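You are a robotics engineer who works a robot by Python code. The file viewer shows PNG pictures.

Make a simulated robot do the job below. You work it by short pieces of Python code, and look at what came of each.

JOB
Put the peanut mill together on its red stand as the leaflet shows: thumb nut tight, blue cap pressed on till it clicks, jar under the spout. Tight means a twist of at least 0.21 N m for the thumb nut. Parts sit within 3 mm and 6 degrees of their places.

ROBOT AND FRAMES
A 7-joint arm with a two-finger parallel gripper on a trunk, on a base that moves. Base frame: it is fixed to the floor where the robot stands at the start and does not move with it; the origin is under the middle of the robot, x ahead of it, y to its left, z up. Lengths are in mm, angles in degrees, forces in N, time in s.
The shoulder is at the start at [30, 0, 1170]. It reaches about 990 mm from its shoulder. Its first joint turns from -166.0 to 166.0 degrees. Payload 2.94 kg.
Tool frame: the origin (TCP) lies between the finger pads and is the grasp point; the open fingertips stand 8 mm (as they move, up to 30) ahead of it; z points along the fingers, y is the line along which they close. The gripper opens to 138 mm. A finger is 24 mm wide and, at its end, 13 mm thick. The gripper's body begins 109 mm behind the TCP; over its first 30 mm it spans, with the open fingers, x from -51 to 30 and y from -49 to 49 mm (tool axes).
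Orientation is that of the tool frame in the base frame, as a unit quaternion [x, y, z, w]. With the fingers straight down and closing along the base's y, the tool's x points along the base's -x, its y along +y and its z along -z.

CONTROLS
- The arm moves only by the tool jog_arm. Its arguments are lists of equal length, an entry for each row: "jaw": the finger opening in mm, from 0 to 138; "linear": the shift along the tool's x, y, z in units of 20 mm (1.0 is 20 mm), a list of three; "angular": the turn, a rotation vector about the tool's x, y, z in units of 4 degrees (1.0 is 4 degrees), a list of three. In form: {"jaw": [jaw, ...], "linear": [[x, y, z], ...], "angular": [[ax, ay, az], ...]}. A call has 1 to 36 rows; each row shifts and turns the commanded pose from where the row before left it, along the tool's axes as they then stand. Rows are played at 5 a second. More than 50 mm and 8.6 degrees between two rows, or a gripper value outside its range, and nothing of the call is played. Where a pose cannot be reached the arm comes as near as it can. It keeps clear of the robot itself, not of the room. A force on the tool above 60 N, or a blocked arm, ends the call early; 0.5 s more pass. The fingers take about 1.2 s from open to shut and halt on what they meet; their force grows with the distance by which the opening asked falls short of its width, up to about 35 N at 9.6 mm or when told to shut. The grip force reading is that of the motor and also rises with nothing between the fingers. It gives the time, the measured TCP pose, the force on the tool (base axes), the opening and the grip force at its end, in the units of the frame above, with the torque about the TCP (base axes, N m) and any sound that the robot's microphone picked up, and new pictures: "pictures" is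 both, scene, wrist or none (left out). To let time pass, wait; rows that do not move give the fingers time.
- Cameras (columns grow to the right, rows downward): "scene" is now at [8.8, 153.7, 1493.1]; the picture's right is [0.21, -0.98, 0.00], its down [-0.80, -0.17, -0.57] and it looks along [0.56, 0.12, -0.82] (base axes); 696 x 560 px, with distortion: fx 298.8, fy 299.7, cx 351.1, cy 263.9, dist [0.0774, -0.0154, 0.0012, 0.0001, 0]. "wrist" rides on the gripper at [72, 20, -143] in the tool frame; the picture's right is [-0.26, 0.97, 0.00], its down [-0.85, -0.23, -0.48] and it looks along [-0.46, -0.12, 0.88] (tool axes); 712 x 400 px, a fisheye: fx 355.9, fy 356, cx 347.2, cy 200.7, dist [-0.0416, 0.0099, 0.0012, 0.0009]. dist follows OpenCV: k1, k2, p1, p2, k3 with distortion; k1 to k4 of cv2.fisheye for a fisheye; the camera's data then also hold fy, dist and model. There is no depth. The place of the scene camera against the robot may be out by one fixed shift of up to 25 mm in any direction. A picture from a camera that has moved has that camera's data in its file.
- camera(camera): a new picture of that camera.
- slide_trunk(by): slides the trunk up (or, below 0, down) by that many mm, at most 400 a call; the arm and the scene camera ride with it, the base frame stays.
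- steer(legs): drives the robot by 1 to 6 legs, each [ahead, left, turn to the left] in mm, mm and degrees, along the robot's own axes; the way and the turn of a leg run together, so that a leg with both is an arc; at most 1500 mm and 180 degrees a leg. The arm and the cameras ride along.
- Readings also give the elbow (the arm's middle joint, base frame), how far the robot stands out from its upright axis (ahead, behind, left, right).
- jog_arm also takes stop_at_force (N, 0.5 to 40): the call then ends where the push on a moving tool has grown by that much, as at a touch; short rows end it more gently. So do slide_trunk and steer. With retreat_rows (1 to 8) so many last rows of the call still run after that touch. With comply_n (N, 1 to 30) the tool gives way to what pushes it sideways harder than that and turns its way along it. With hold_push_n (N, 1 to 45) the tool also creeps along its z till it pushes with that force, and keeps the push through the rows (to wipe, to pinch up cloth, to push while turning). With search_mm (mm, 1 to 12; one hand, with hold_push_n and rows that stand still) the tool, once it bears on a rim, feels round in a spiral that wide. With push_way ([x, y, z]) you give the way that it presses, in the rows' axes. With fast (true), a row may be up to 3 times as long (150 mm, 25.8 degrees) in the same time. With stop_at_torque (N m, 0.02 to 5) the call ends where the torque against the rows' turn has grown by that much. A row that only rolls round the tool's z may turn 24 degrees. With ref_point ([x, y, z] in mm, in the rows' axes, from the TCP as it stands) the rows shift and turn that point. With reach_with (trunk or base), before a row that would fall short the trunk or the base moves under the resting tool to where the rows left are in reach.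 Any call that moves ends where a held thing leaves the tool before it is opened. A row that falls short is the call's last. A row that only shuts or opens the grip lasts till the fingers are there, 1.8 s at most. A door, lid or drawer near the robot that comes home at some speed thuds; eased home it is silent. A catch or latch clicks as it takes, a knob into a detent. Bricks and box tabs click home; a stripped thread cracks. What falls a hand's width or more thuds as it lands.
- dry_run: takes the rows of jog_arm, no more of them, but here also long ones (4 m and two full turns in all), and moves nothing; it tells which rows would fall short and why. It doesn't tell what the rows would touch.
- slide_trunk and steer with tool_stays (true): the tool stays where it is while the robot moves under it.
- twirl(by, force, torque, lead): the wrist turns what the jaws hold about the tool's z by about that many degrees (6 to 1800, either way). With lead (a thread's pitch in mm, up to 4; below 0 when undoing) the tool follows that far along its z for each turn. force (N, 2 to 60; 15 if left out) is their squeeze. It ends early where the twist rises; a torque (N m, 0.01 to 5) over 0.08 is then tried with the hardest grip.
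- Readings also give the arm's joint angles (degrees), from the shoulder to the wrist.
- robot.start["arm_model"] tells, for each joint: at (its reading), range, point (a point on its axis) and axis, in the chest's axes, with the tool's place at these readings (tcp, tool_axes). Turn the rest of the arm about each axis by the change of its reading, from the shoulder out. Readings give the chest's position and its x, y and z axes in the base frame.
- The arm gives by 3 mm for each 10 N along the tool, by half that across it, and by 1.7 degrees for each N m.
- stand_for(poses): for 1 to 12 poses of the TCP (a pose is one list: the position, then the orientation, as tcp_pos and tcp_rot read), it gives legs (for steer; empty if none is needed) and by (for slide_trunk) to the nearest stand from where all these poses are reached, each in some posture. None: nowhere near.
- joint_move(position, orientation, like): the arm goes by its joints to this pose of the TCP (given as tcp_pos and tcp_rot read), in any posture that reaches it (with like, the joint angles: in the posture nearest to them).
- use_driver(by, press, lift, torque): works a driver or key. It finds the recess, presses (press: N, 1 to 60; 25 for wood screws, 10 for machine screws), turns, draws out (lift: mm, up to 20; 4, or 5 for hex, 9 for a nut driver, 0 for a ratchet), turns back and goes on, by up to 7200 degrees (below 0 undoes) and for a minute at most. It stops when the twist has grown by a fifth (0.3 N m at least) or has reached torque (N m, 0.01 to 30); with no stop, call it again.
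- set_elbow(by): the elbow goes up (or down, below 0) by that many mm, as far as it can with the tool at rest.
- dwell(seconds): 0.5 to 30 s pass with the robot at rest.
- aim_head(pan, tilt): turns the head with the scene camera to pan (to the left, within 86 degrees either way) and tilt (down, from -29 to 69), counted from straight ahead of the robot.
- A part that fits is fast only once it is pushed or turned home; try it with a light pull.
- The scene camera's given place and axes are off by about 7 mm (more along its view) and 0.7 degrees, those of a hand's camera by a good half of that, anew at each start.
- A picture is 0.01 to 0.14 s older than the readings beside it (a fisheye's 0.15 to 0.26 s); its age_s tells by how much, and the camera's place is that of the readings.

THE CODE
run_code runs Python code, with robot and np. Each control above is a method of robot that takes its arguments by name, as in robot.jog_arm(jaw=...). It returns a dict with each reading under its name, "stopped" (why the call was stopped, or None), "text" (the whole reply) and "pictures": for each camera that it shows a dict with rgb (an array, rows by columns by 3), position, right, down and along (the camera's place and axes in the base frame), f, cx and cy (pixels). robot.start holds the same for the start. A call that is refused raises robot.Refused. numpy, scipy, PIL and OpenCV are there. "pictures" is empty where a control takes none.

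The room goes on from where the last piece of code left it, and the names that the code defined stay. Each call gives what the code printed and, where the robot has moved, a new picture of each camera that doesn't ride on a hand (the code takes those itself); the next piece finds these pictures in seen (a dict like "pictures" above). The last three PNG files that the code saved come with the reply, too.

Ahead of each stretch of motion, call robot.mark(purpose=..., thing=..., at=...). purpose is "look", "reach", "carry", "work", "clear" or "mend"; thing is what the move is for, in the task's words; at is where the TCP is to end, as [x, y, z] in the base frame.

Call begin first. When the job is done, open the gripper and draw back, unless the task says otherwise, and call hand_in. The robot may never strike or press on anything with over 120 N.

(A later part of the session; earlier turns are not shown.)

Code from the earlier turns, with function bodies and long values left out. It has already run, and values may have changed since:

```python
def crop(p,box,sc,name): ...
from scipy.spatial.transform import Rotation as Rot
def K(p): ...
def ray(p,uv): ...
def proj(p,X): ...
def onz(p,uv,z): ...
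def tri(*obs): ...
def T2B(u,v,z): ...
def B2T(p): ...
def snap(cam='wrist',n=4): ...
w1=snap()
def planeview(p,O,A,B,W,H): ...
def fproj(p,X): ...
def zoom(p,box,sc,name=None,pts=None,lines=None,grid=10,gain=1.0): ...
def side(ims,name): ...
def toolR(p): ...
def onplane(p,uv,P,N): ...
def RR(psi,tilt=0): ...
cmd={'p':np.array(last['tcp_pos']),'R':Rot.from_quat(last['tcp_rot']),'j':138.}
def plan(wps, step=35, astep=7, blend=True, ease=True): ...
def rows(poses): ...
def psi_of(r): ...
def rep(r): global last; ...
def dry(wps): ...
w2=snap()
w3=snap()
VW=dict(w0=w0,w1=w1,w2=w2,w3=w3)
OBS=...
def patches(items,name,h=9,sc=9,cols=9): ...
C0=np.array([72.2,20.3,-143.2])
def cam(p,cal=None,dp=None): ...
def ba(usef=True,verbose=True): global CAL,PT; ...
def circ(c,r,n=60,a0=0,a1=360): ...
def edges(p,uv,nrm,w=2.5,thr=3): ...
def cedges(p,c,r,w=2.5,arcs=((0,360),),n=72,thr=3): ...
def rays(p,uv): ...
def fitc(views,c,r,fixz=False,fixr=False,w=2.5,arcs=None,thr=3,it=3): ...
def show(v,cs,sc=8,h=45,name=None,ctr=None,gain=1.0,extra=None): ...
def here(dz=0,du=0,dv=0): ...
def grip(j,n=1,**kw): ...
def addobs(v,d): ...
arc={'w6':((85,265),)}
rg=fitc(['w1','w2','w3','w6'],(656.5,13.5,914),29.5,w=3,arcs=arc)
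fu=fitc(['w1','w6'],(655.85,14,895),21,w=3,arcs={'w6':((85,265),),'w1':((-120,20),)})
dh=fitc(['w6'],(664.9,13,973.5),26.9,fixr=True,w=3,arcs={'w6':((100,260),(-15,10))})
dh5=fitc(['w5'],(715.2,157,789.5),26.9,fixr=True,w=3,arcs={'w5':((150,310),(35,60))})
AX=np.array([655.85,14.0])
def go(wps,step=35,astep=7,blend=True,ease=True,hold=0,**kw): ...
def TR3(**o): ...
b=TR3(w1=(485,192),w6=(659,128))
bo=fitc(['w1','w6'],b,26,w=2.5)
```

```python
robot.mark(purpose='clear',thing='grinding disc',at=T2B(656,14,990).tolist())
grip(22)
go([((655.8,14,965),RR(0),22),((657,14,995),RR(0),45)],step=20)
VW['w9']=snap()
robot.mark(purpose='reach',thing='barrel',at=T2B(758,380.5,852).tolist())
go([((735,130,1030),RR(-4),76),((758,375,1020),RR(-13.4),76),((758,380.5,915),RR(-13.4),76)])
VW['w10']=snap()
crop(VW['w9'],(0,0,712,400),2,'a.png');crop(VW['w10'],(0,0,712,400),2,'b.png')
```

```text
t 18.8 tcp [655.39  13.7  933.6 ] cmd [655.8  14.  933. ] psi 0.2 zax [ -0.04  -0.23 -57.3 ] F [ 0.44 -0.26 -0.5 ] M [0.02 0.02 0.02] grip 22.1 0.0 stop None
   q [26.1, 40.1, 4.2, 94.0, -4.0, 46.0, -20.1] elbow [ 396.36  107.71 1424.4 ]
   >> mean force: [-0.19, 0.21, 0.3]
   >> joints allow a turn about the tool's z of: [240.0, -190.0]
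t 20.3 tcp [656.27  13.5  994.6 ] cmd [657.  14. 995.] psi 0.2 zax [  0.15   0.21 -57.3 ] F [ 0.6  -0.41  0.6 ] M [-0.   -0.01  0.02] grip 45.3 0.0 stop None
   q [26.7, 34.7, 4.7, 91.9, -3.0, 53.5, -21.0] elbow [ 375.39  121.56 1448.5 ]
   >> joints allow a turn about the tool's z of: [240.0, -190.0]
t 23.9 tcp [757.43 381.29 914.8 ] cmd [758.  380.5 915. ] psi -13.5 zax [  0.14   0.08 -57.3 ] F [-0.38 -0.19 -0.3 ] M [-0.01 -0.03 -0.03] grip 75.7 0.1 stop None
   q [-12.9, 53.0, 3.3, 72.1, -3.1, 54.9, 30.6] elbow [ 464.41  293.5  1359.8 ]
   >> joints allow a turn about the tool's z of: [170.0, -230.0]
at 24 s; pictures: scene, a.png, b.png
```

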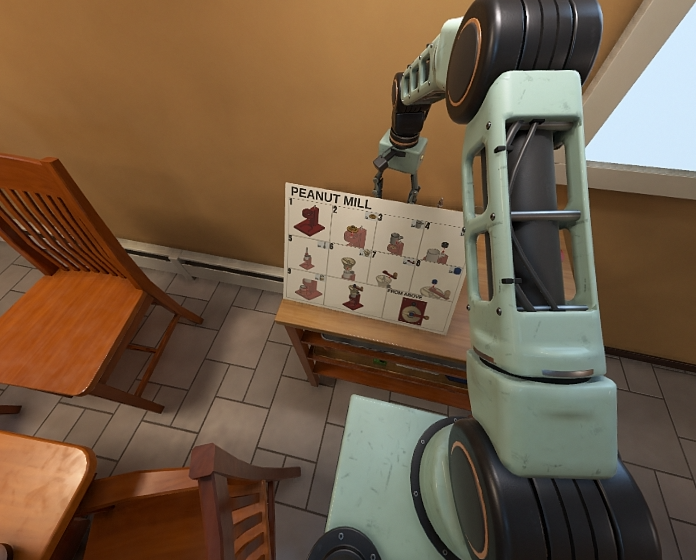

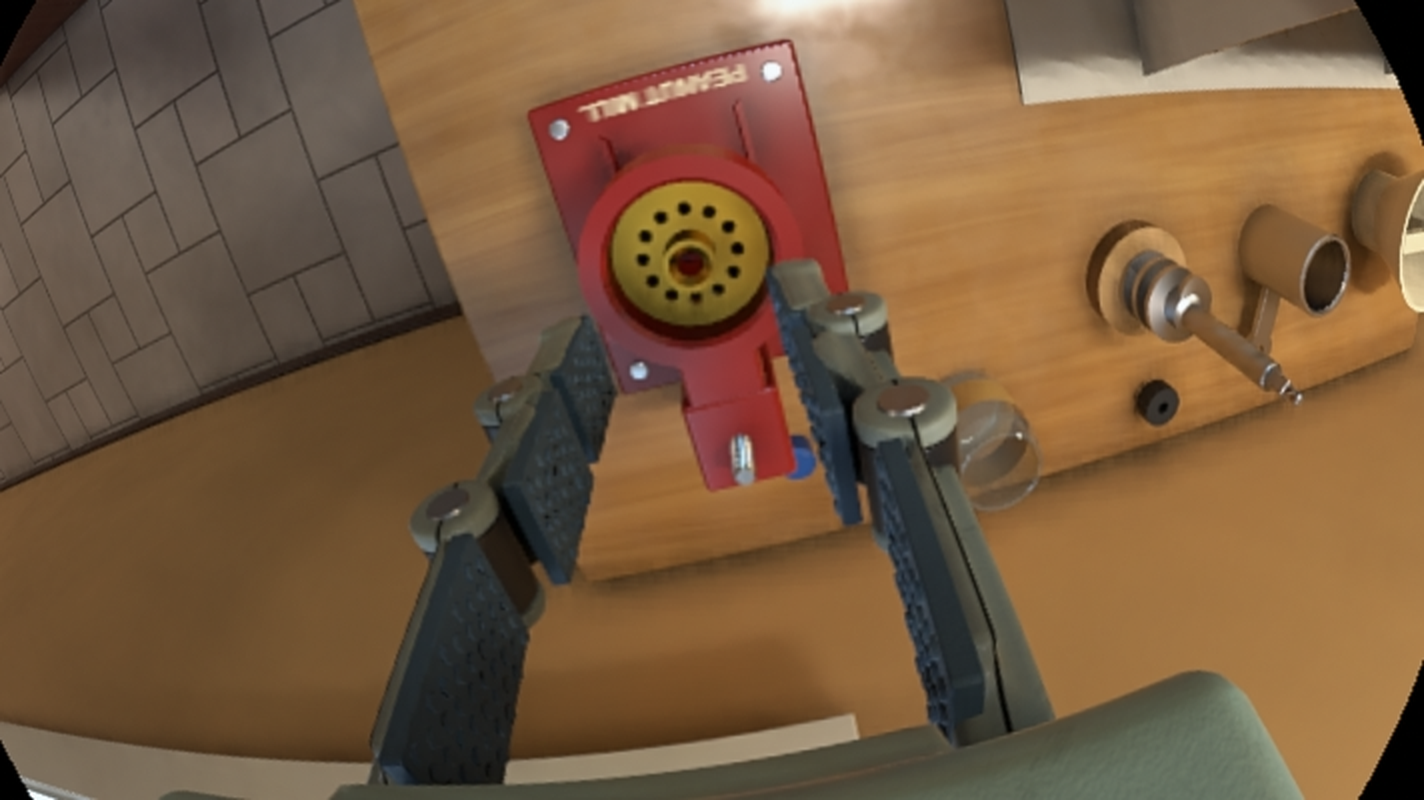

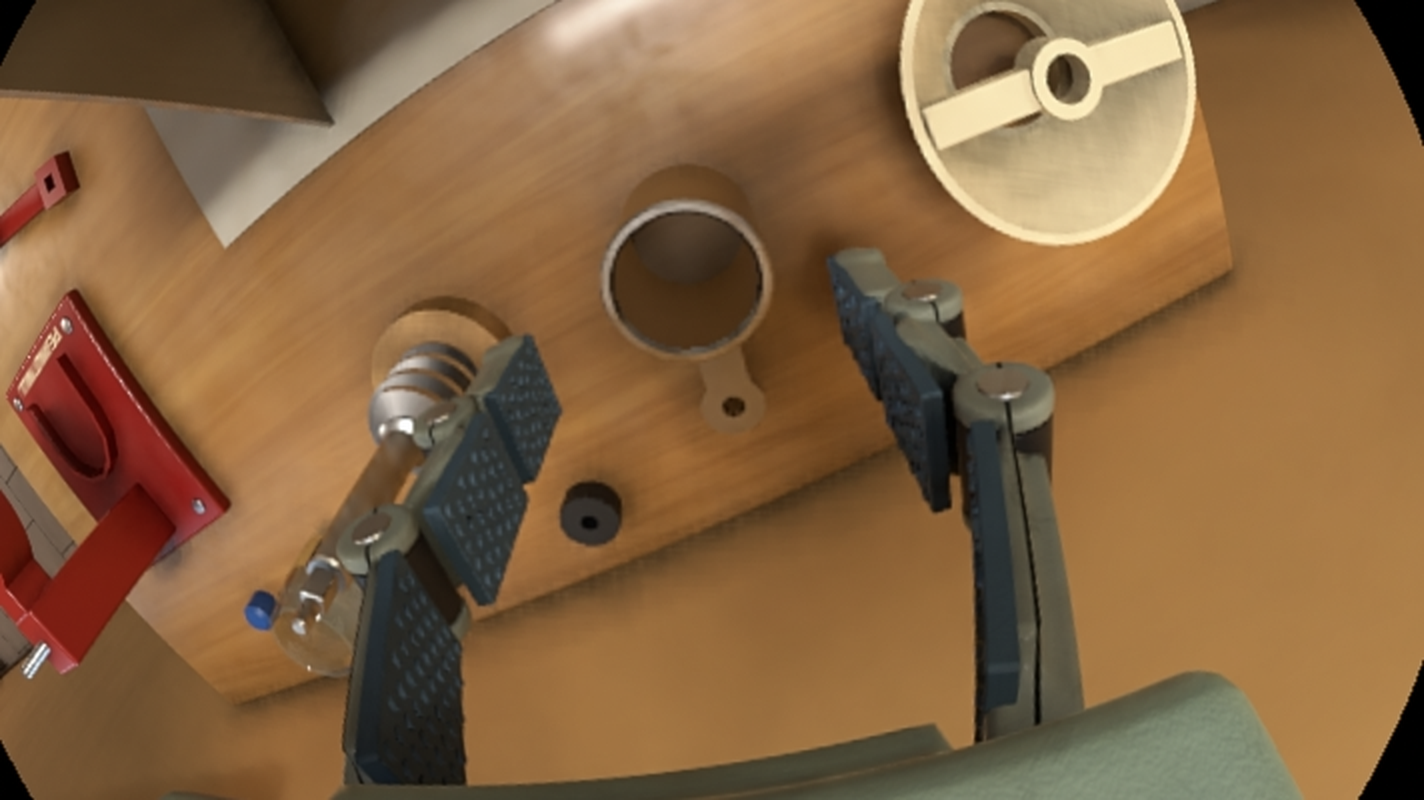

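```python
addobs('w9',dict(scrNL=(385.3,35.2),scrNR=(279.3,64.5),lbase=(511.7,52),nut=(581,203.3),gus1=(572.5,36.5),stud=(372,238.3),scrFR=(319.2,185.3)))
addobs('w10',dict(scrFL=(99,253),scrNL=(33.3,162.3),scrNR=(8.3,202),lbase=(112.5,123.7),nut=(294.3,261),gus1=(166.5,62),lug=(366.5,203),crank=(25.3,91.3),stud=(13.8,336),hop=(533.7,39.2)))
addobs('w2',dict(hop=(529,277.3)))
patches([(k+' '+v,VW[v],uv) for k in OBS for v,uv in OBS[k].items() if v in('w9','w10')],'a.png',h=14,sc=7,cols=7)
ba()
dd=fitc(['w9'],(655.85,14,902),26.9,fixr=True,arcs={'w9':((-120,110),)})
rg=fitc(['w1','w2','w3','w6','w9'],rg[:3],29.5,w=2,arcs=arc)
bi=fitc(['w1','w6','w9','w10'],(758,380.5,849.5),23,w=2)
bo=fitc(['w10'],bi[:3],26,w=2,fixz=True)
lg=fitc(['w10'],B2T(PT['lug']),13,w=2,fixz=True,arcs={'w10':((-140,110),)},thr=1.5)
lh=fitc(['w10'],B2T(PT['lug']),4.5,w=2,fixz=True)
print(np.degrees(np.arctan2(lh[1]-bo[1],lh[0]-bo[0])),np.linalg.norm(lh[:2]-bo[:2]))
show('w10',[bi,bo,lg,lh],6,80,'b.png',ctr=(350,150))
```

```text
cal [-2.57  0.51  0.03 -0.34  0.08  0.18  0.1   0.52 -0.6 ] sd [0.63 0.41 3.   0.15 0.15 0.09 0.17 0.87 0.79]
w0 dp [ 1.39  0.12 -0.67  0.11  0.06  0.01] rms 0.31 [('ltopR', [-1.0, 0.3])]
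w1 dp [ 0.09  0.72 -0.41 -0.03 -0.03  0.17] rms 0.25 []
w2 dp [-0.42 -0.45  0.56 -0.01  0.1  -0.04] rms 0.22 []
w3 dp [ 0.03  0.31 -0.8   0.04  0.06 -0.01] rms 0.22 []
w4 dp [-0.57 -0.14 -0.02 -0.04 -0.02  0.05] rms 0.18 []
w6 dp [ 0.05 -0.03  0.1  -0.02  0.    0.01] rms 0.24 []
w9 dp [ 0.61 -0.49 -0.04 -0.02 -0.11 -0.06] rms 0.23 []
w10 dp [ 0.11  0.13  0.84 -0.05 -0.02 -0.07] rms 0.17 []
fing w1 138.1 141.5 4.7 [ 0.18 -0.31 -0.02 -0.4  -0.46 -0.37  1.01  0.98]
fing w2 50.0 51.5 24.8 [-0.61 -0.02  0.04 -0.34 -0.35  0.36]
fing w3 36.6 38.2 26.1 [-0.62  0.17 -0.07 -0.39 -0.54  0.23]
{'scrFL': [741.9, 66.1, 798.6], 'scrNL': [608.1, 65.9, 797.8], 'scrNR': [608.2, -38.1, 798.5], 'stud': [726.2, 13.6, 937.9], 'disc': [715.3, 157.5, 788.2], 'lbase': [648.2, 195.3, 788.2], 'cap': [826.0, 31.0, 794.8], 'nut': [849.5, 277.5, 804.5], 'ltopR': [608.1, 194.8, 1049.2], 'ltopL': [617.1, 616.4, 1048.3], 'lbotR': [457.2, 199.3, 792.0], 'tNR': [408.7, -125.3, 779.3], 'colFL': [744.6, 29.8, 915.2], 'colNL': [708.4, 29.6, 914.9], 'gus1': [639.8, 279.2, 787.5], 'gus2': [645.4, 528.0, 791.4], 'crank': [544.7, 117.3, 795.5], 'win': [866.0, 33.4, 945.8], 'lug': [826.4, 363.8, 806.3], 'hop': [749.4, 518.6, 856.0]}
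   circle [655.89  13.59 902.2   26.9 ] n [46] med px 0.12
   circle [655.87  13.97 916.46  29.53] n [61, 16, 16, 36, 49] med px 0.28
   circle [757.57 380.41 851.    23.68] n [71, 49, 53, 70] med px 0.22
   circle [757.49 380.73 851.    26.23] n [71] med px 0.22
   circle [825.88 363.62 806.25  13.03] n [50] med px 0.20
   circle [826.21 363.7  806.25   4.55] n [72] med px 0.10
-13.91840292744493 70.79674991755785
at 24 s; pictures: a.png, b.png
```

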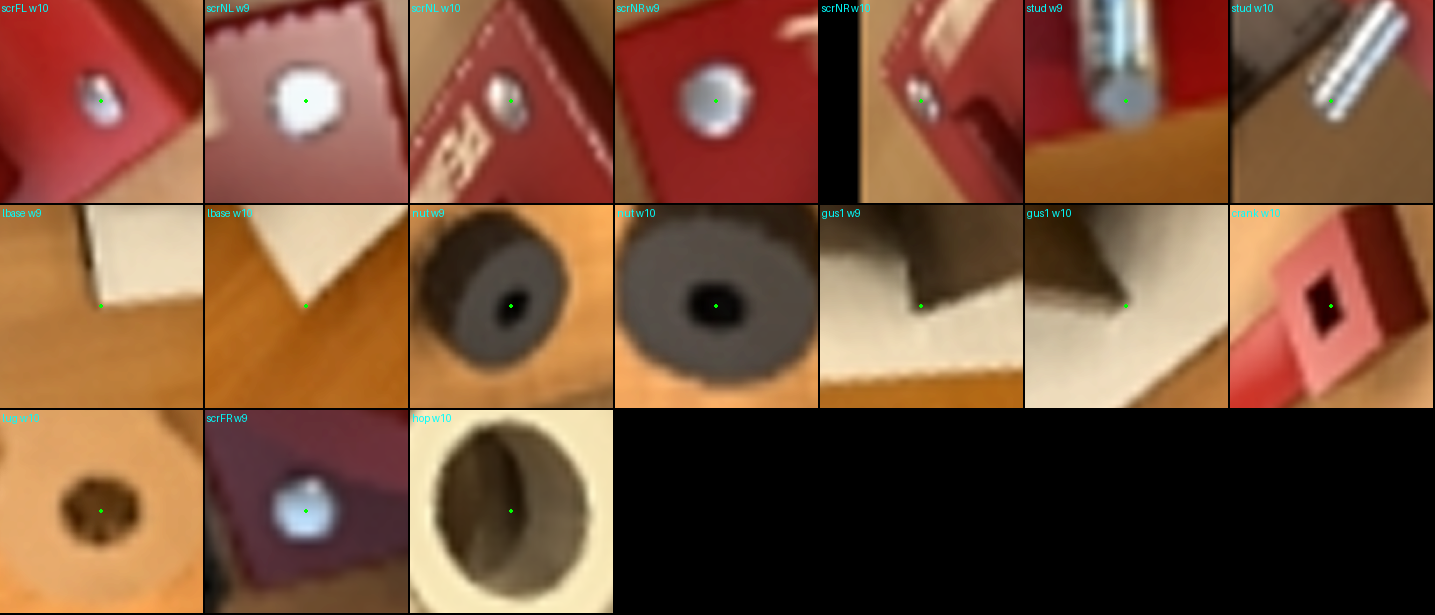

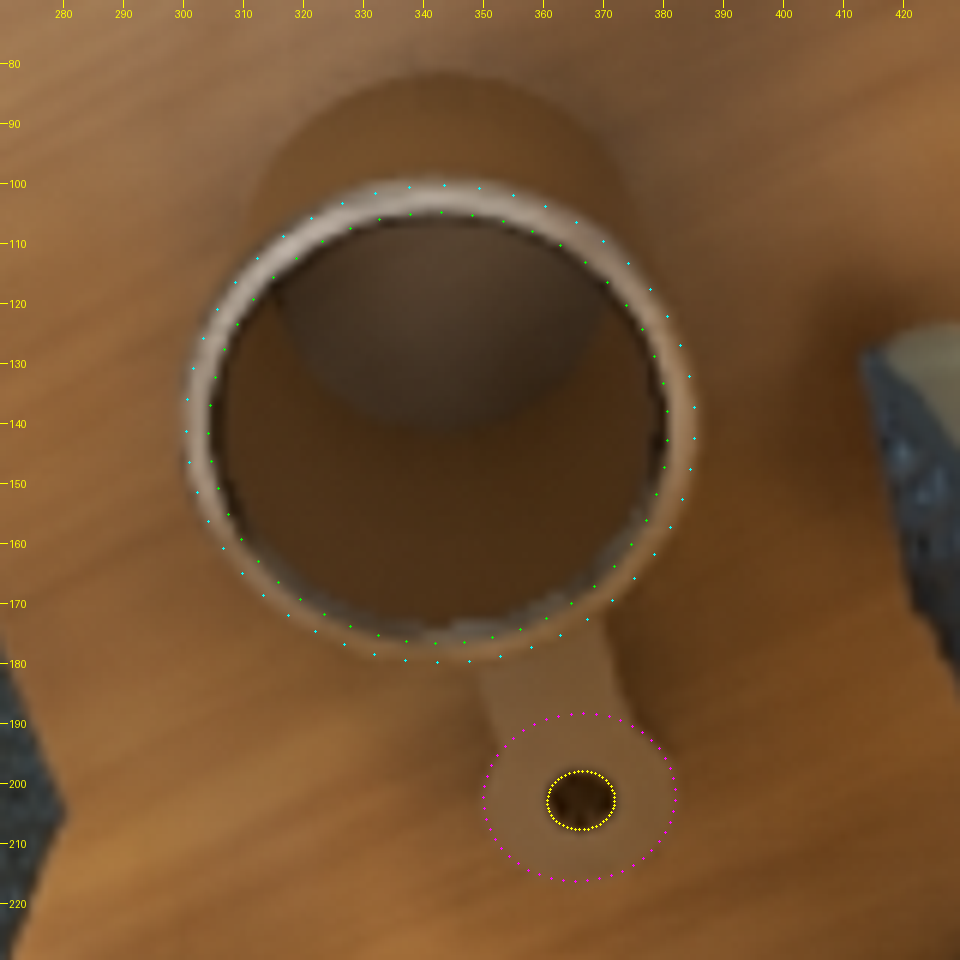

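```python
go([((757.9,380.1,852),RR(-13.8),72)],step=18)
grip(42,2)
VW['w11']=snap()
bo=fitc(['w11'],(757.6,380.6,851),26.3,w=3,fixr=True,arcs={'w11':((110,220),(-50,30))})
lh=fitc(['w11'],B2T(PT['lug']),4.5,w=3,fixz=True)
crop(VW['w11'],(0,0,712,400),2,'a.png');show('w11',[bo,lh],5,95,'b.png',ctr=(350,180))
```

```text
t 25.5 tcp [756.99 380.91 851.5 ] cmd [757.9 380.1 852. ] psi -13.5 zax [  0.    0.  -57.3] F [-0.26 -0.44  0.8 ] M [0.03 0.02 0.01] grip 73.0 0.1 stop None
   q [-13.0, 59.0, 2.9, 71.8, -3.2, 49.2, 30.5] elbow [ 483.63  298.18 1325.4 ]
   >> joints allow a turn about the tool's z of: [170.0, -230.0]
t 26.4 tcp [757.02 381.   851.6 ] cmd [757.9 380.1 852. ] psi -13.5 zax [  0.11  -0.03 -57.3 ] F [-0.6  0.1 -0.1] M [-0.04 -0.01  0.02] grip 54.0 35.0 stop None
   q [-13.0, 59.0, 2.9, 71.8, -3.3, 49.2, 30.5] elbow [ 483.63  298.18 1325.4 ]
   >> mean force: [0.01, 0.11, 0.06]
   >> joints allow a turn about the tool's z of: [170.0, -230.0]
   circle [757.98 381.01 848.96  26.3 ] n [34] med px 0.20
   circle [825.26 364.52 806.25   4.56] n [72] med px 0.11
at 26 s; pictures: scene, a.png, b.png
```

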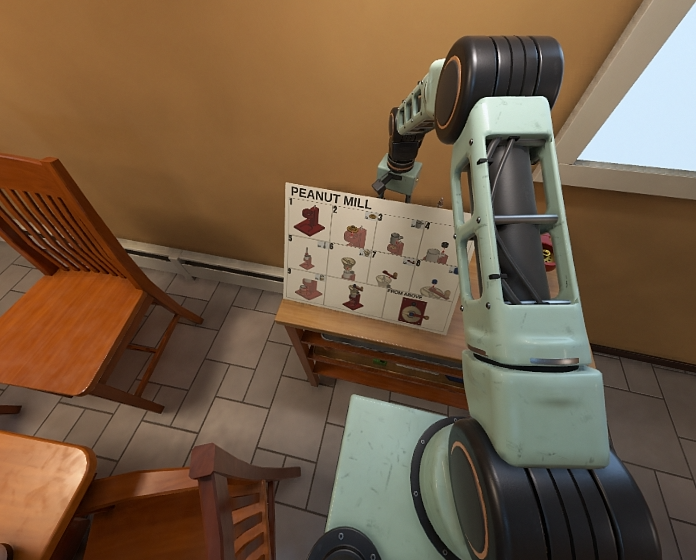

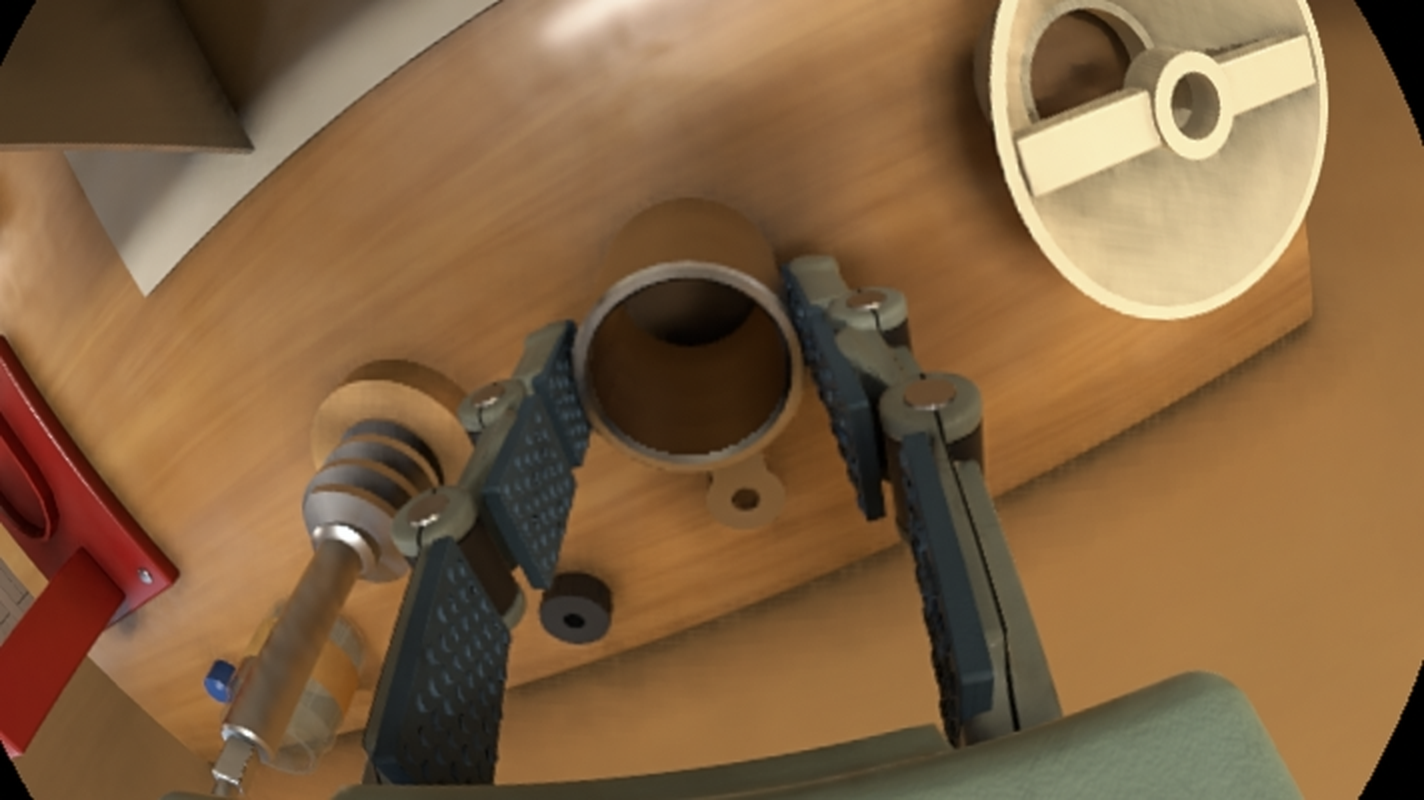

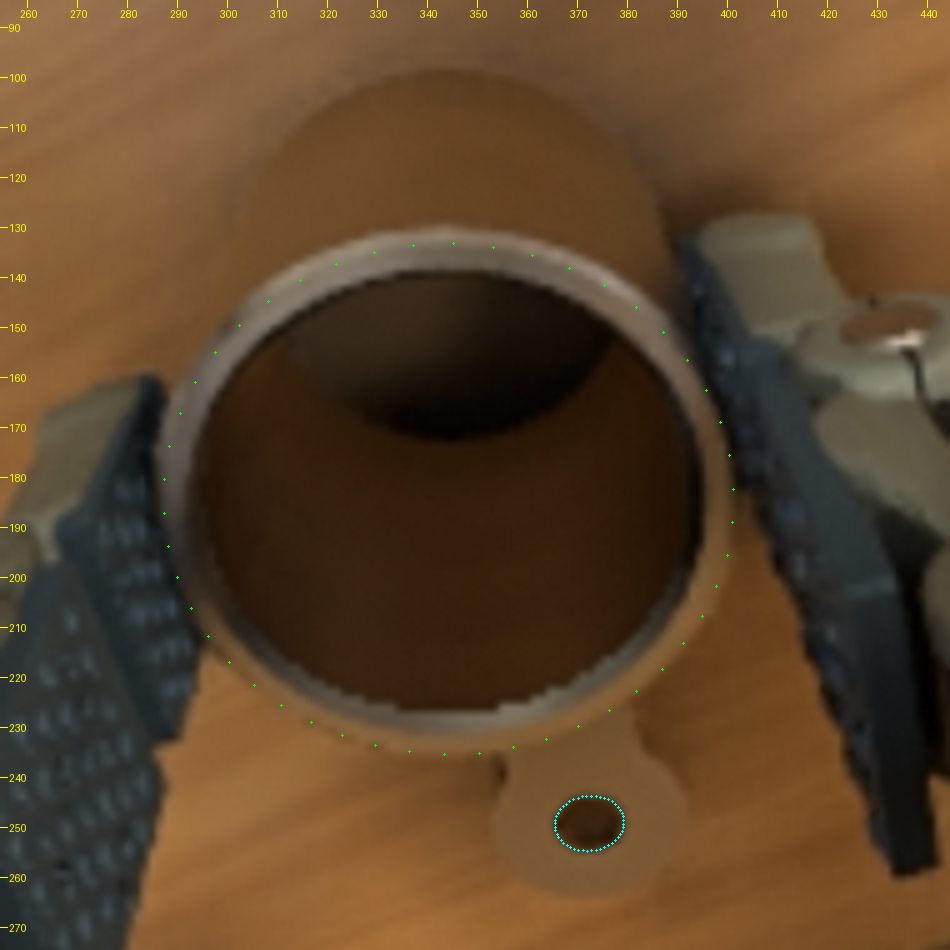

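```python
robot.mark(purpose='carry',thing='barrel',at=T2B(655.8,14,969).tolist())
go([((757.9,380,1045),RR(-13.8),42),((738,150,1055),RR(-5),42),((657,15,1045),RR(-0.2),42),((655.8,14.2,998),RR(-0.2),42)],hold=1)
VW['w12']=snap()
t=B2T(cam('w12')['t'])
lh=fitc(['w12'],t+[70,0,-45.3],4.5,w=3,fixz=True)
bi=fitc(['w12'],t+[0,0,-1],23.6,w=2,fixz=True,arcs={'w12':((90,250),)})
ro2=fitc(['w12'],np.r_[AX,916.5],37,w=3,fixz=True,fixr=True,arcs={'w12':((100,250),)})
show('w12',[bi,lh,ro2,np.r_[t+[0,0,-67],27],np.r_[B2T(PT['stud']),3]],5,105,'b.png',ctr=(350,170))
```

```text
t 30.9 tcp [657.26  15.17 996.5 ] cmd [655.8  14.2 998. ] psi -0.2 zax [  0.11  -0.02 -57.3 ] F [-0.1 -0.6 -1.9] M [0.02 0.02 0.01] grip 54.0 34.9 stop None
   q [25.3, 34.3, 3.1, 92.1, -2.3, 53.6, -20.9] elbow [ 373.79  124.64 1448.2 ]
   >> joints allow a turn about the tool's z of: [240.0, -190.0]
   circle [727.44  15.03 951.2    4.6 ] n [72] med px 0.11
   circle [657.38  15.5  995.5   23.7 ] n [32] med px 0.10
   circle [656.57  15.14 916.5   37.  ] n [26] med px 0.11
at 31 s; pictures: scene, b.png
```

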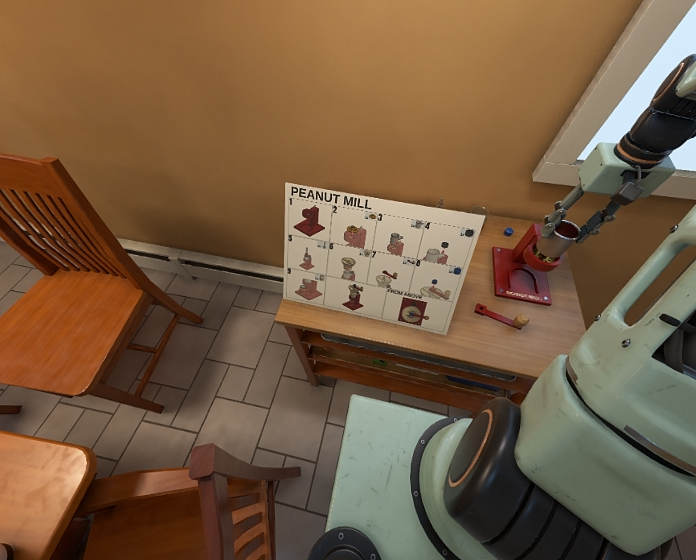

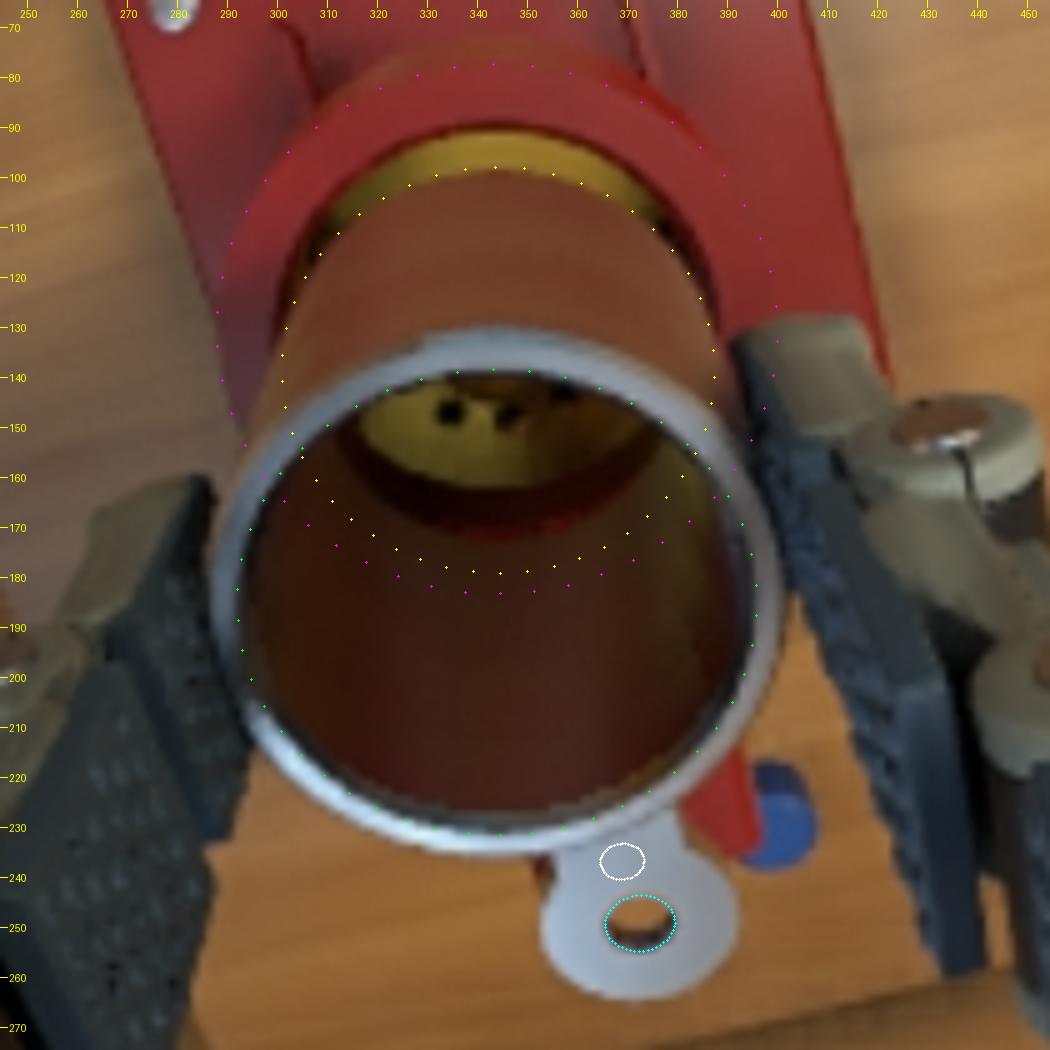

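```python
r=go([((655.3,14.0,992),RR(-0.2),42),((655.3,14.0,962),RR(-0.2),42)],step=3,ease=False,stop_at_force=6)
VW['w13']=snap(); zoom(VW['w13'],(245,65,455,275),5,'a.png')
```

```text
t 34.0 tcp [655.86  13.85 968.1 ] cmd [655.86  13.85 967.5 ] psi -0.1 zax [  0.09  -0.13 -57.3 ] F [-0.12  0.57 -0.3 ] M [ 0.03 -0.05  0.05] grip 54.0 35.3 stop stopped in row 13: the force on the tool changed by as much as was asked; the commanded pose now lies on the row's line, as far along as the tool got
   q [25.4, 36.7, 3.0, 93.3, -2.3, 49.9, -21.1] elbow [ 383.89  119.53 1440.2 ]
   >> joints allow a turn about the tool's z of: [240.0, -190.0]
   >> stopped in row 13: the force on the tool changed by as much as was asked; the commanded pose now lies on the row's line, as far along as the tool got
at 34 s; pictures: scene, a.png
```

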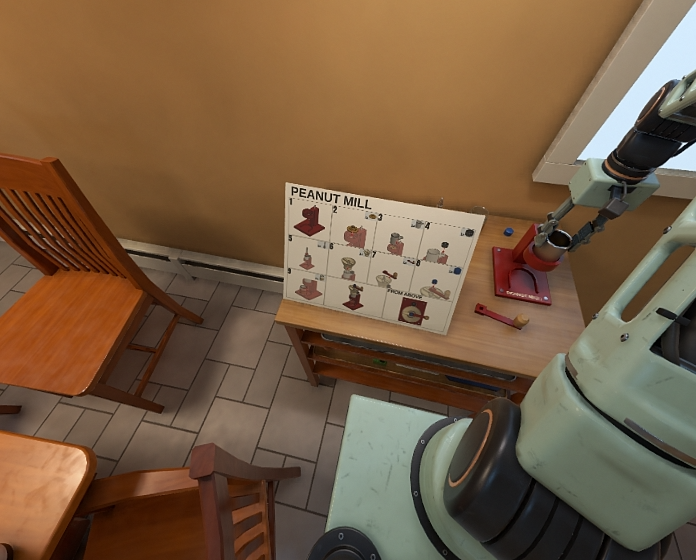

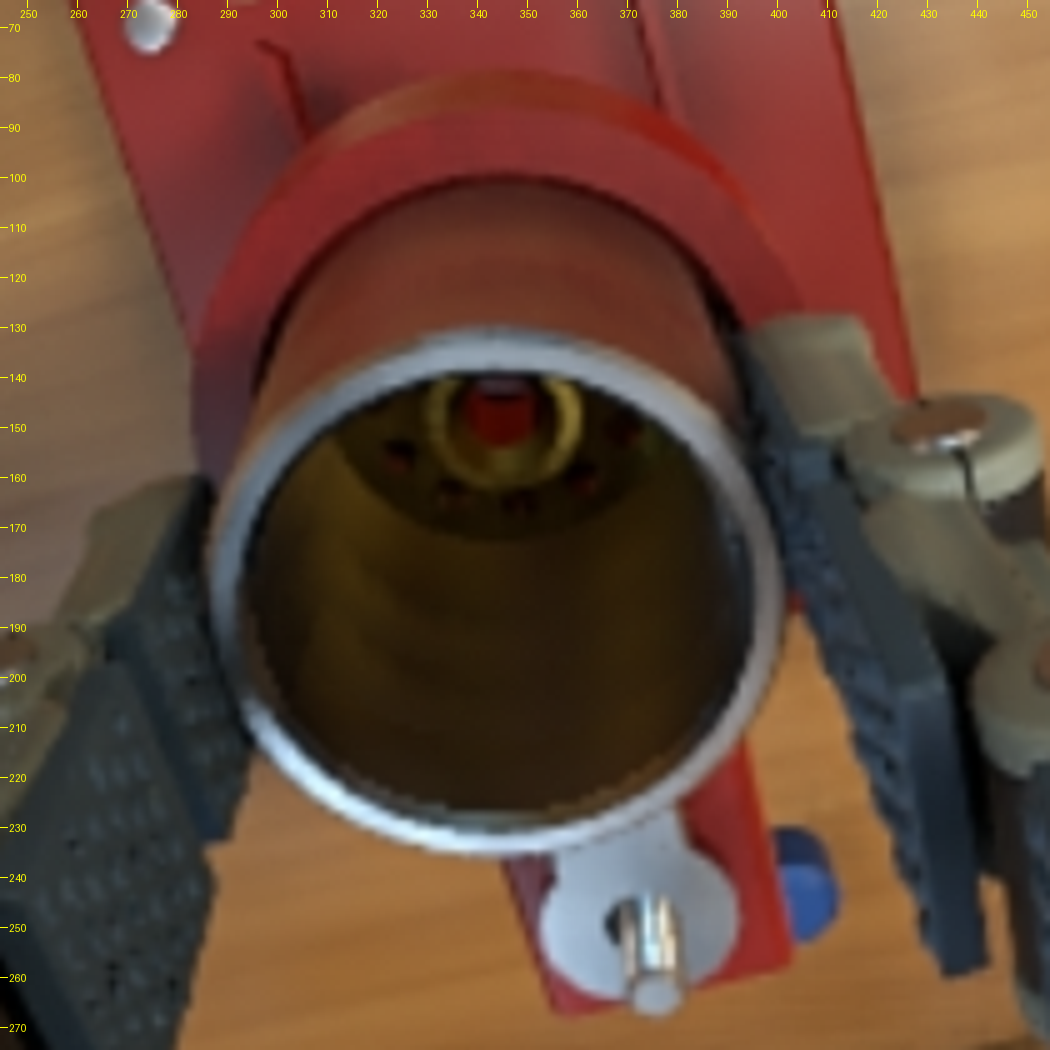

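```python
TR3(w1=(298,338),w2=(132,221),w3=(43,338))
patches([('w1',w1,(298,338)),('w2',w2,(132,221)),('w3',w3,(43,338)),('w10',VW['w10'],(616.5,134)),('w11',VW['w11'],(656,158)),('w10',VW['w10'],(116,352))],'a.png',h=20,sc=6,cols=6)
print('far edge');
for v,uvs in dict(w10=[(616.5,134),(400,241),(250,307),(116,352)],w9=[(293,290),(400,270),(600,217),(706,172)]).items():
    print([B2T(onz(cam(v),uv,785)) for uv in uvs])
print('floor/wall',[B2T(onz(cam('w9'),uv,0)) for uv in [(228,152),(100,195),(20,228)]])
nt=fitc(['w3','w4','w6','w9','w10','w11'],B2T(PT['nut']),3.2,w=1.5)
no=fitc(['w4','w10','w11'],nt[:3],11,w=2.5,fixz=True,arcs={'w4':((-40,130),),'w10':((-120,40),),'w11':((-90,40),)})
nb=np.r_[no[:2],786,no[3]]
side([show(v,[nt,no,nb],9,28,gain=1.8) for v in('w4','w10','w11')],'b.png')
```

```text
tri [893.48  34.67 946.4 ] [0.7, 0.2, 0.5]
far edge
[array([892.37, 622.32, 785.  ]), array([889.68, 368.13, 785.  ]), array([894.01, 182.49, 785.  ]), array([ 891.46, -126.3 ,  785.  ])]
[array([ 890.1 , -124.26,  785.  ]), array([893.16,  22.75, 785.  ]), array([899.96, 332.83, 785.  ]), array([890.2, 621.7, 785. ])]
floor/wall [array([ 893.45, -483.1 ,    0.  ]), array([  878.99, -1173.76,     0.  ]), array([  866.  , -2020.13,     0.  ])]
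   circle [849.49 277.6  804.5    3.79] n [72, 72, 72, 72, 72, 54] med px 0.17
   circle [849.99 278.45 804.5   13.01] n [34, 23, 26] med px 0.59
at 34 s; pictures: a.png, b.png
```

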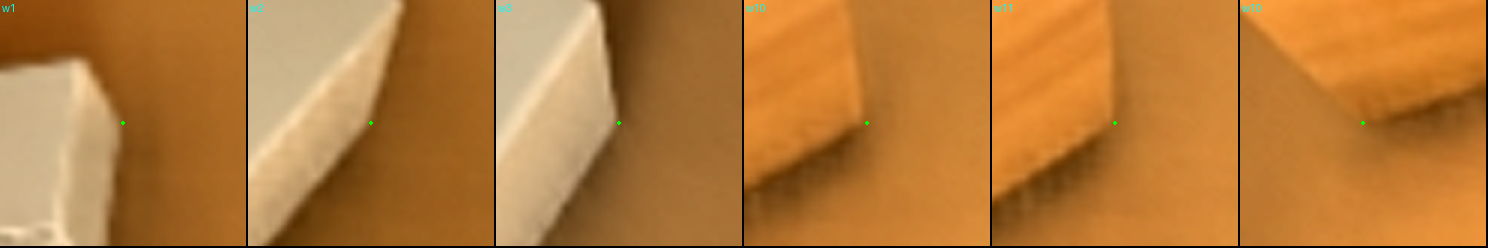

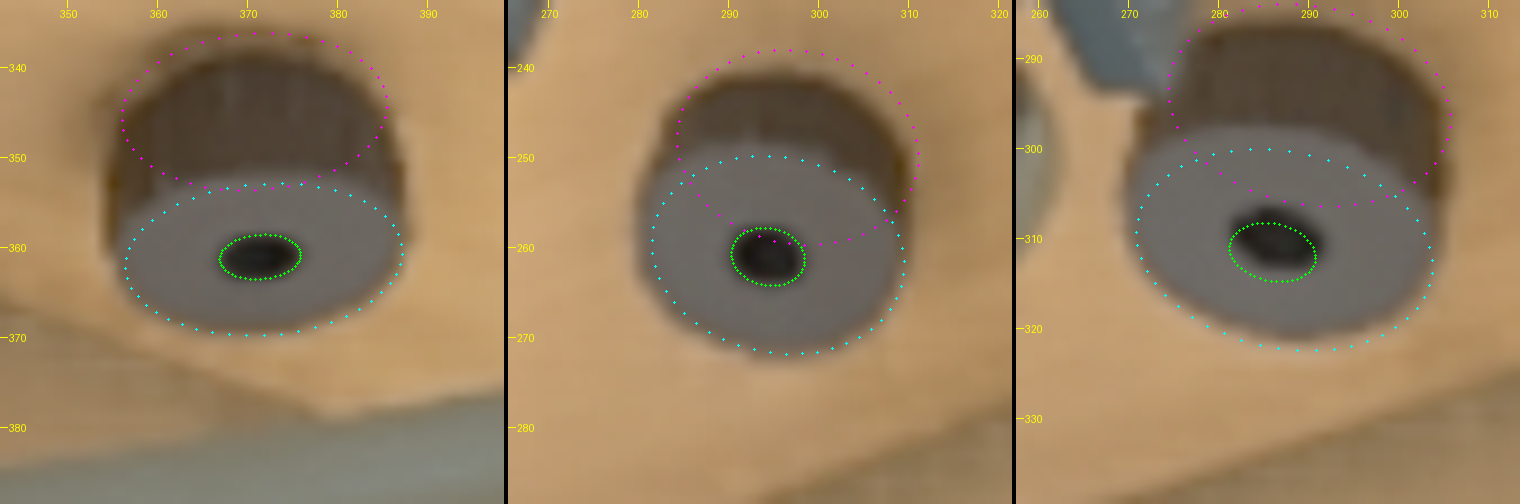

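```python
def intool(v,uv,x=None,z=None):
    c=cam(v,dp=np.zeros(6)); M=c['Rt'].as_matrix()
    P=onplane(c,uv,c['t']+M[:,0]*x,M[:,0]) if x is not None else onplane(c,uv,c['t']+M[:,2]*z,M[:,2])
    return M.T@(P-c['t'])
for x in (12,14):
    print(x,'w5 (16.8): k1R',intool('w5',(388,161),x),'outer',intool('w5',(407,160),x),'k1L',intool('w5',(283.5,186),x),'outer',intool('w5',(267,195),x),'k2R',intool('w5',(405,212),x),'outer',intool('w5',(432,211),x),'tip outer',intool('w5',(379,138),x))
    print(x,'w11 (54): k1R',intool('w11',(433,149),x),'outer',intool('w11',(453,149),x),'k1L',intool('w11',(243,197),x),'outer',intool('w11',(229.5,207),x),'k2R',intool('w11',(464,196),x),'outer',intool('w11',(491,196),x))
no=fitc(['w10'],nt[:3],14,w=2,fixz=True)
RN=RR(-6,13); zN=B2T(RN.as_matrix()[:,2]); print(zN,B2T(RN.as_matrix()[:,1]))
NC=np.array([849.5,277.6,797.5]); gN=NC-20*zN; print(gN,'cam',gN+B2T(RN.apply(C0)))
dry([((657,14,1020),RR(0),60),((790,250,1020),RN,44),(gN-60*zN,RN,44),(gN,RN,44)])
```

```text
12 w5 (16.8): k1R [12.   22.44 -9.27] outer [ 12.    29.91 -12.8 ] k1L [ 12.   -23.17  -7.77] outer [ 12.   -29.95 -12.59] k2R [ 12.    23.43 -50.52] outer [ 12.    31.36 -53.57] tip outer [12.   21.25 20.9 ]
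12 w11 (54): k1R [12.   41.89 -8.02] outer [ 12.    49.36 -12.68] k1L [ 12.   -42.87  -7.95] outer [ 12.   -47.73 -14.69] k2R [ 12.    42.69 -49.64] outer [ 12.    50.48 -53.47]
14 w5 (16.8): k1R [ 14.    22.39 -13.92] outer [ 14.    29.6  -17.33] k1L [ 14.   -21.64 -12.47] outer [ 14.   -28.19 -17.13] k2R [ 14.    23.34 -53.73] outer [ 14.    30.99 -56.68] tip outer [14.   21.23 15.21]
14 w11 (54): k1R [ 14.    41.16 -12.71] outer [ 14.    48.37 -17.21] k1L [ 14.   -40.66 -12.64] outer [ 14.   -45.35 -19.15] k2R [ 14.    41.93 -52.89] outer [ 14.    49.45 -56.58]
   circle [849.08 277.71 804.5   14.12] n [67] med px 0.14
[ 0.22 -0.02 -0.97] [0.1  0.99 0.  ]
[845.03 278.07 816.99] cam [745.15 308.98 940.28]
every row is in reach
at 34 s; pictures: scene
```

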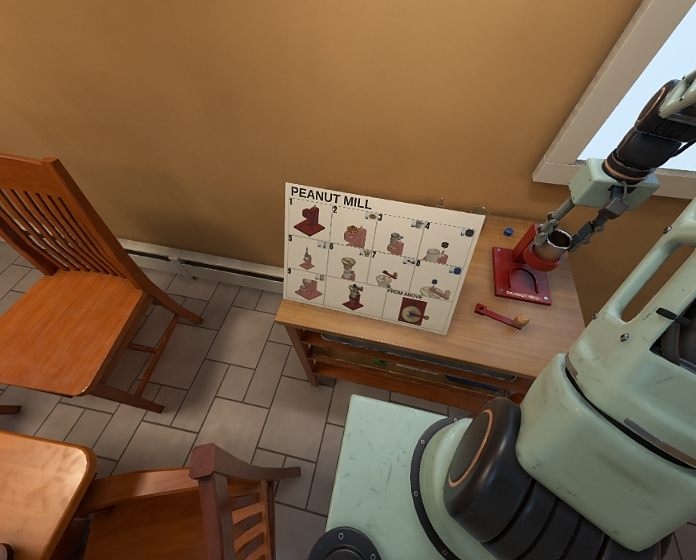

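```python
cmd.update(p=T2B(655.5,14.0,968.0))
robot.mark(purpose='clear',thing='barrel',at=T2B(657,14,1020).tolist())
grip(66)
robot.mark(purpose='reach',thing='thumb nut',at=T2B(*gN).tolist())
go([((656,14,1045),RR(0),66),((785,255,1025),RN,46),(gN-55*zN,RN,44)])
VW['w14']=snap(); crop(VW['w14'],(0,0,712,400),2,'a.png')
n1=fitc(['w14'],nt[:3],3.8,w=2,fixz=True)
n2=fitc(['w14'],n1[:3],14.1,w=2,fixz=True)
sc=snap('scene',2); side([show('w14',[n1,n2],9,35,gain=1.8),zoom(sc,(390,90,490,230),6)],'b.png')
```

```text
t 34.6 tcp [655.93  13.73 968.1 ] cmd [655.5  14.  968. ] psi -0.1 zax [  0.09  -0.13 -57.3 ] F [-0.09  0.03  0.6 ] M [ 0.01 -0.01 -0.02] grip 66.0 0.0 stop None
   q [25.5, 36.7, 3.0, 93.4, -2.3, 49.8, -21.1] elbow [ 383.89  119.53 1440.2 ]
   >> mean force: [0.18, 0.39, 0.14]
   >> joints allow a turn about the tool's z of: [240.0, -190.0]
t 38.5 tcp [831.75 279.27 870.4 ] cmd [832.72 279.36 870.58] psi -5.7 zax [ 12.78  -1.25 -55.84] F [-0.38 -0.5   0.1 ] M [-0.01  0.03  0.02] grip 42.9 0.1 stop None
   q [-5.1, 57.3, 1.1, 73.2, -5.9, 36.9, 16.0] elbow [ 485.44  250.49 1336.9 ]
   >> joints allow a turn about the tool's z of: [190.0, -220.0]
   circle [847.85 278.68 804.5    4.15] n [72] med px 0.11
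   circle [847.53 278.71 804.5   14.16] n [52] med px 0.23
at 38 s; pictures: scene, a.png, b.png
```

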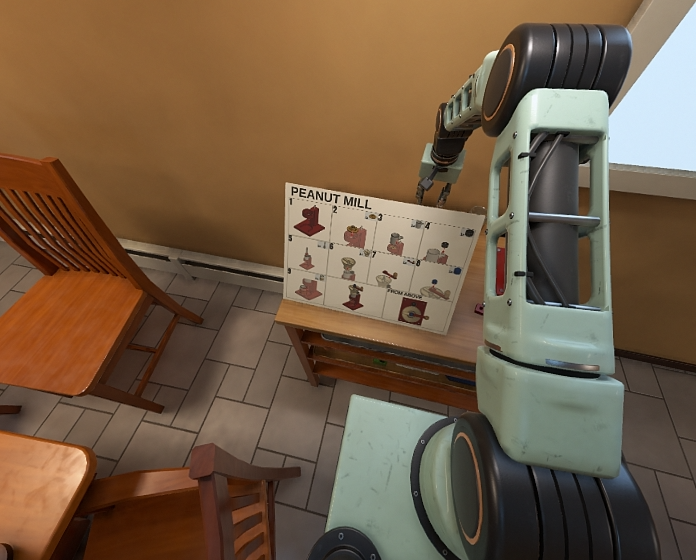

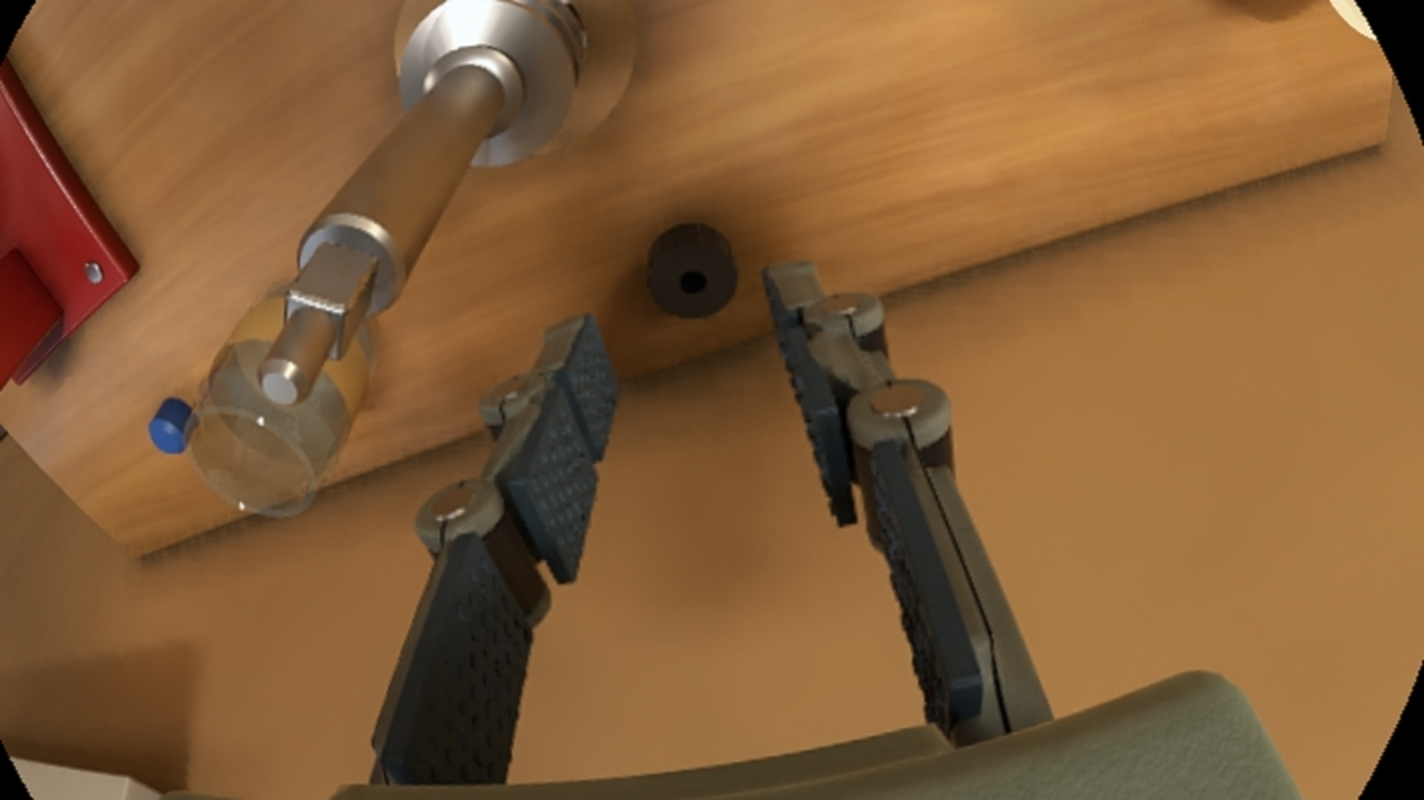

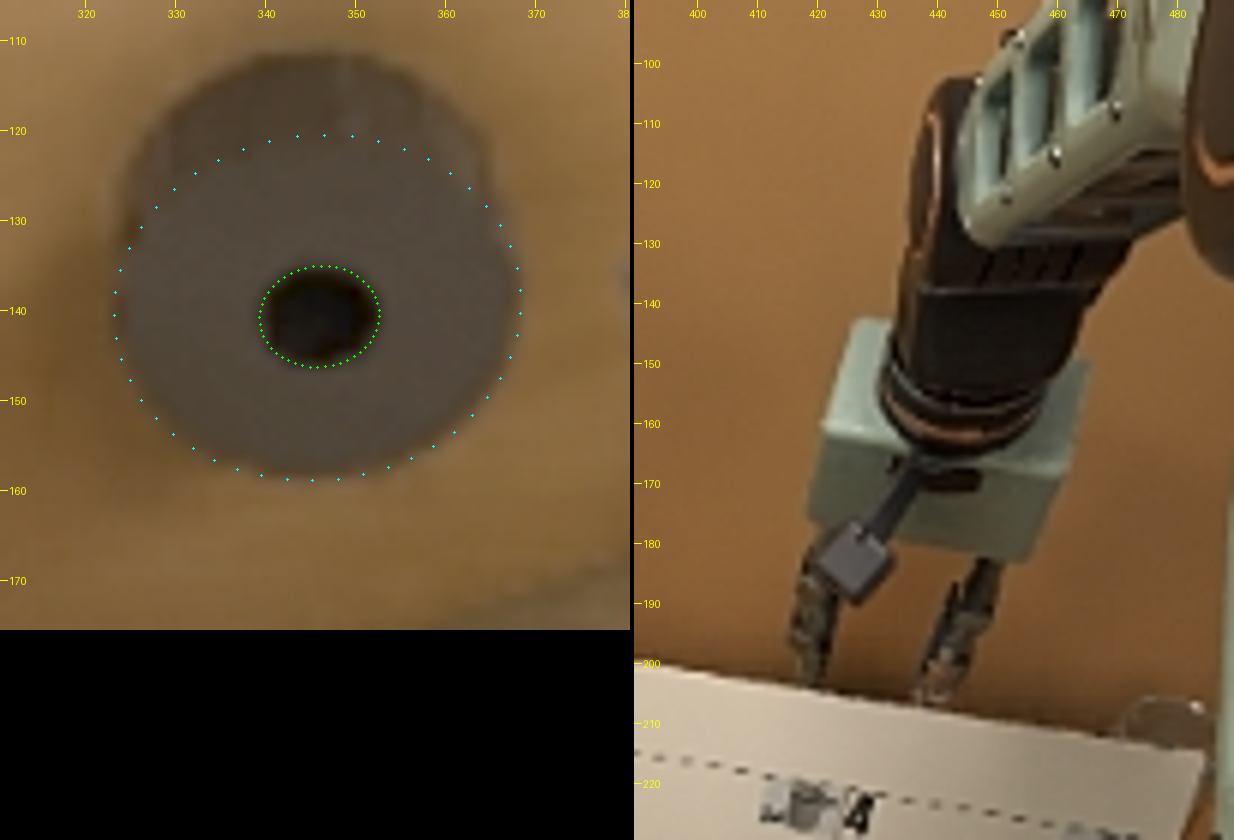

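```python
NC=np.array([848.7,278.5,797.5]); gN=NC-20*zN
r=go([(gN,RN,42)],step=10,stop_at_force=6)
VW['w15']=snap(n=2)
if not r['stopped']: grip(16,2)
VW['w16']=snap(); crop(VW['w16'],(0,0,712,400),2,'a.png')
n0=fitc(['w15'],n1[:3],4,w=3,fixz=True)
n1=fitc(['w16'],n1[:3],4,w=3,fixz=True)
n2=fitc(['w16'],n1[:3],14.1,w=2,fixz=True,thr=1)
side([show('w15',[n0],9,40,gain=1.8),show('w16',[n1,n2,np.r_[n2[:2],785,14.1]],9,40,gain=1.8)],'b.png')
```

```text
t 41.2 tcp [843.79 278.68 817.3 ] cmd [844.23 278.97 816.99] psi -5.7 zax [ 12.78  -1.25 -55.84] F [-0.57 -0.44  0.9 ] M [-0.01 -0.03  0.  ] grip 42.9 0.1 stop None
   q [-5.0, 64.7, 0.9, 67.9, -5.9, 34.8, 15.9] elbow [ 502.31  255.75 1289.8 ]
   >> joints allow a turn about the tool's z of: [190.0, -220.0]
t 42.2 tcp [843.79 278.68 817.4 ] cmd [844.23 278.97 816.99] psi -5.7 zax [ 12.89  -1.28 -55.82] F [ 0.35 -0.22 -0.3 ] M [ 0.01 -0.01  0.  ] grip 27.7 34.5 stop None
   q [-5.0, 64.6, 0.9, 67.9, -5.9, 34.8, 15.9] elbow [ 504.61  252.23 1292.2 ]
   >> mean force: [-0.07, 0.14, 0.19]
   >> joints allow a turn about the tool's z of: [190.0, -220.0]
   circle [848.05 279.87 804.5    4.14] n [72] med px 0.11
   circle [847.73 278.65 804.5    4.22] n [72] med px 0.12
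   circle [847.8  278.65 804.5   13.8 ] n [61] med px 0.23
at 42 s; pictures: scene, a.png, b.png
```

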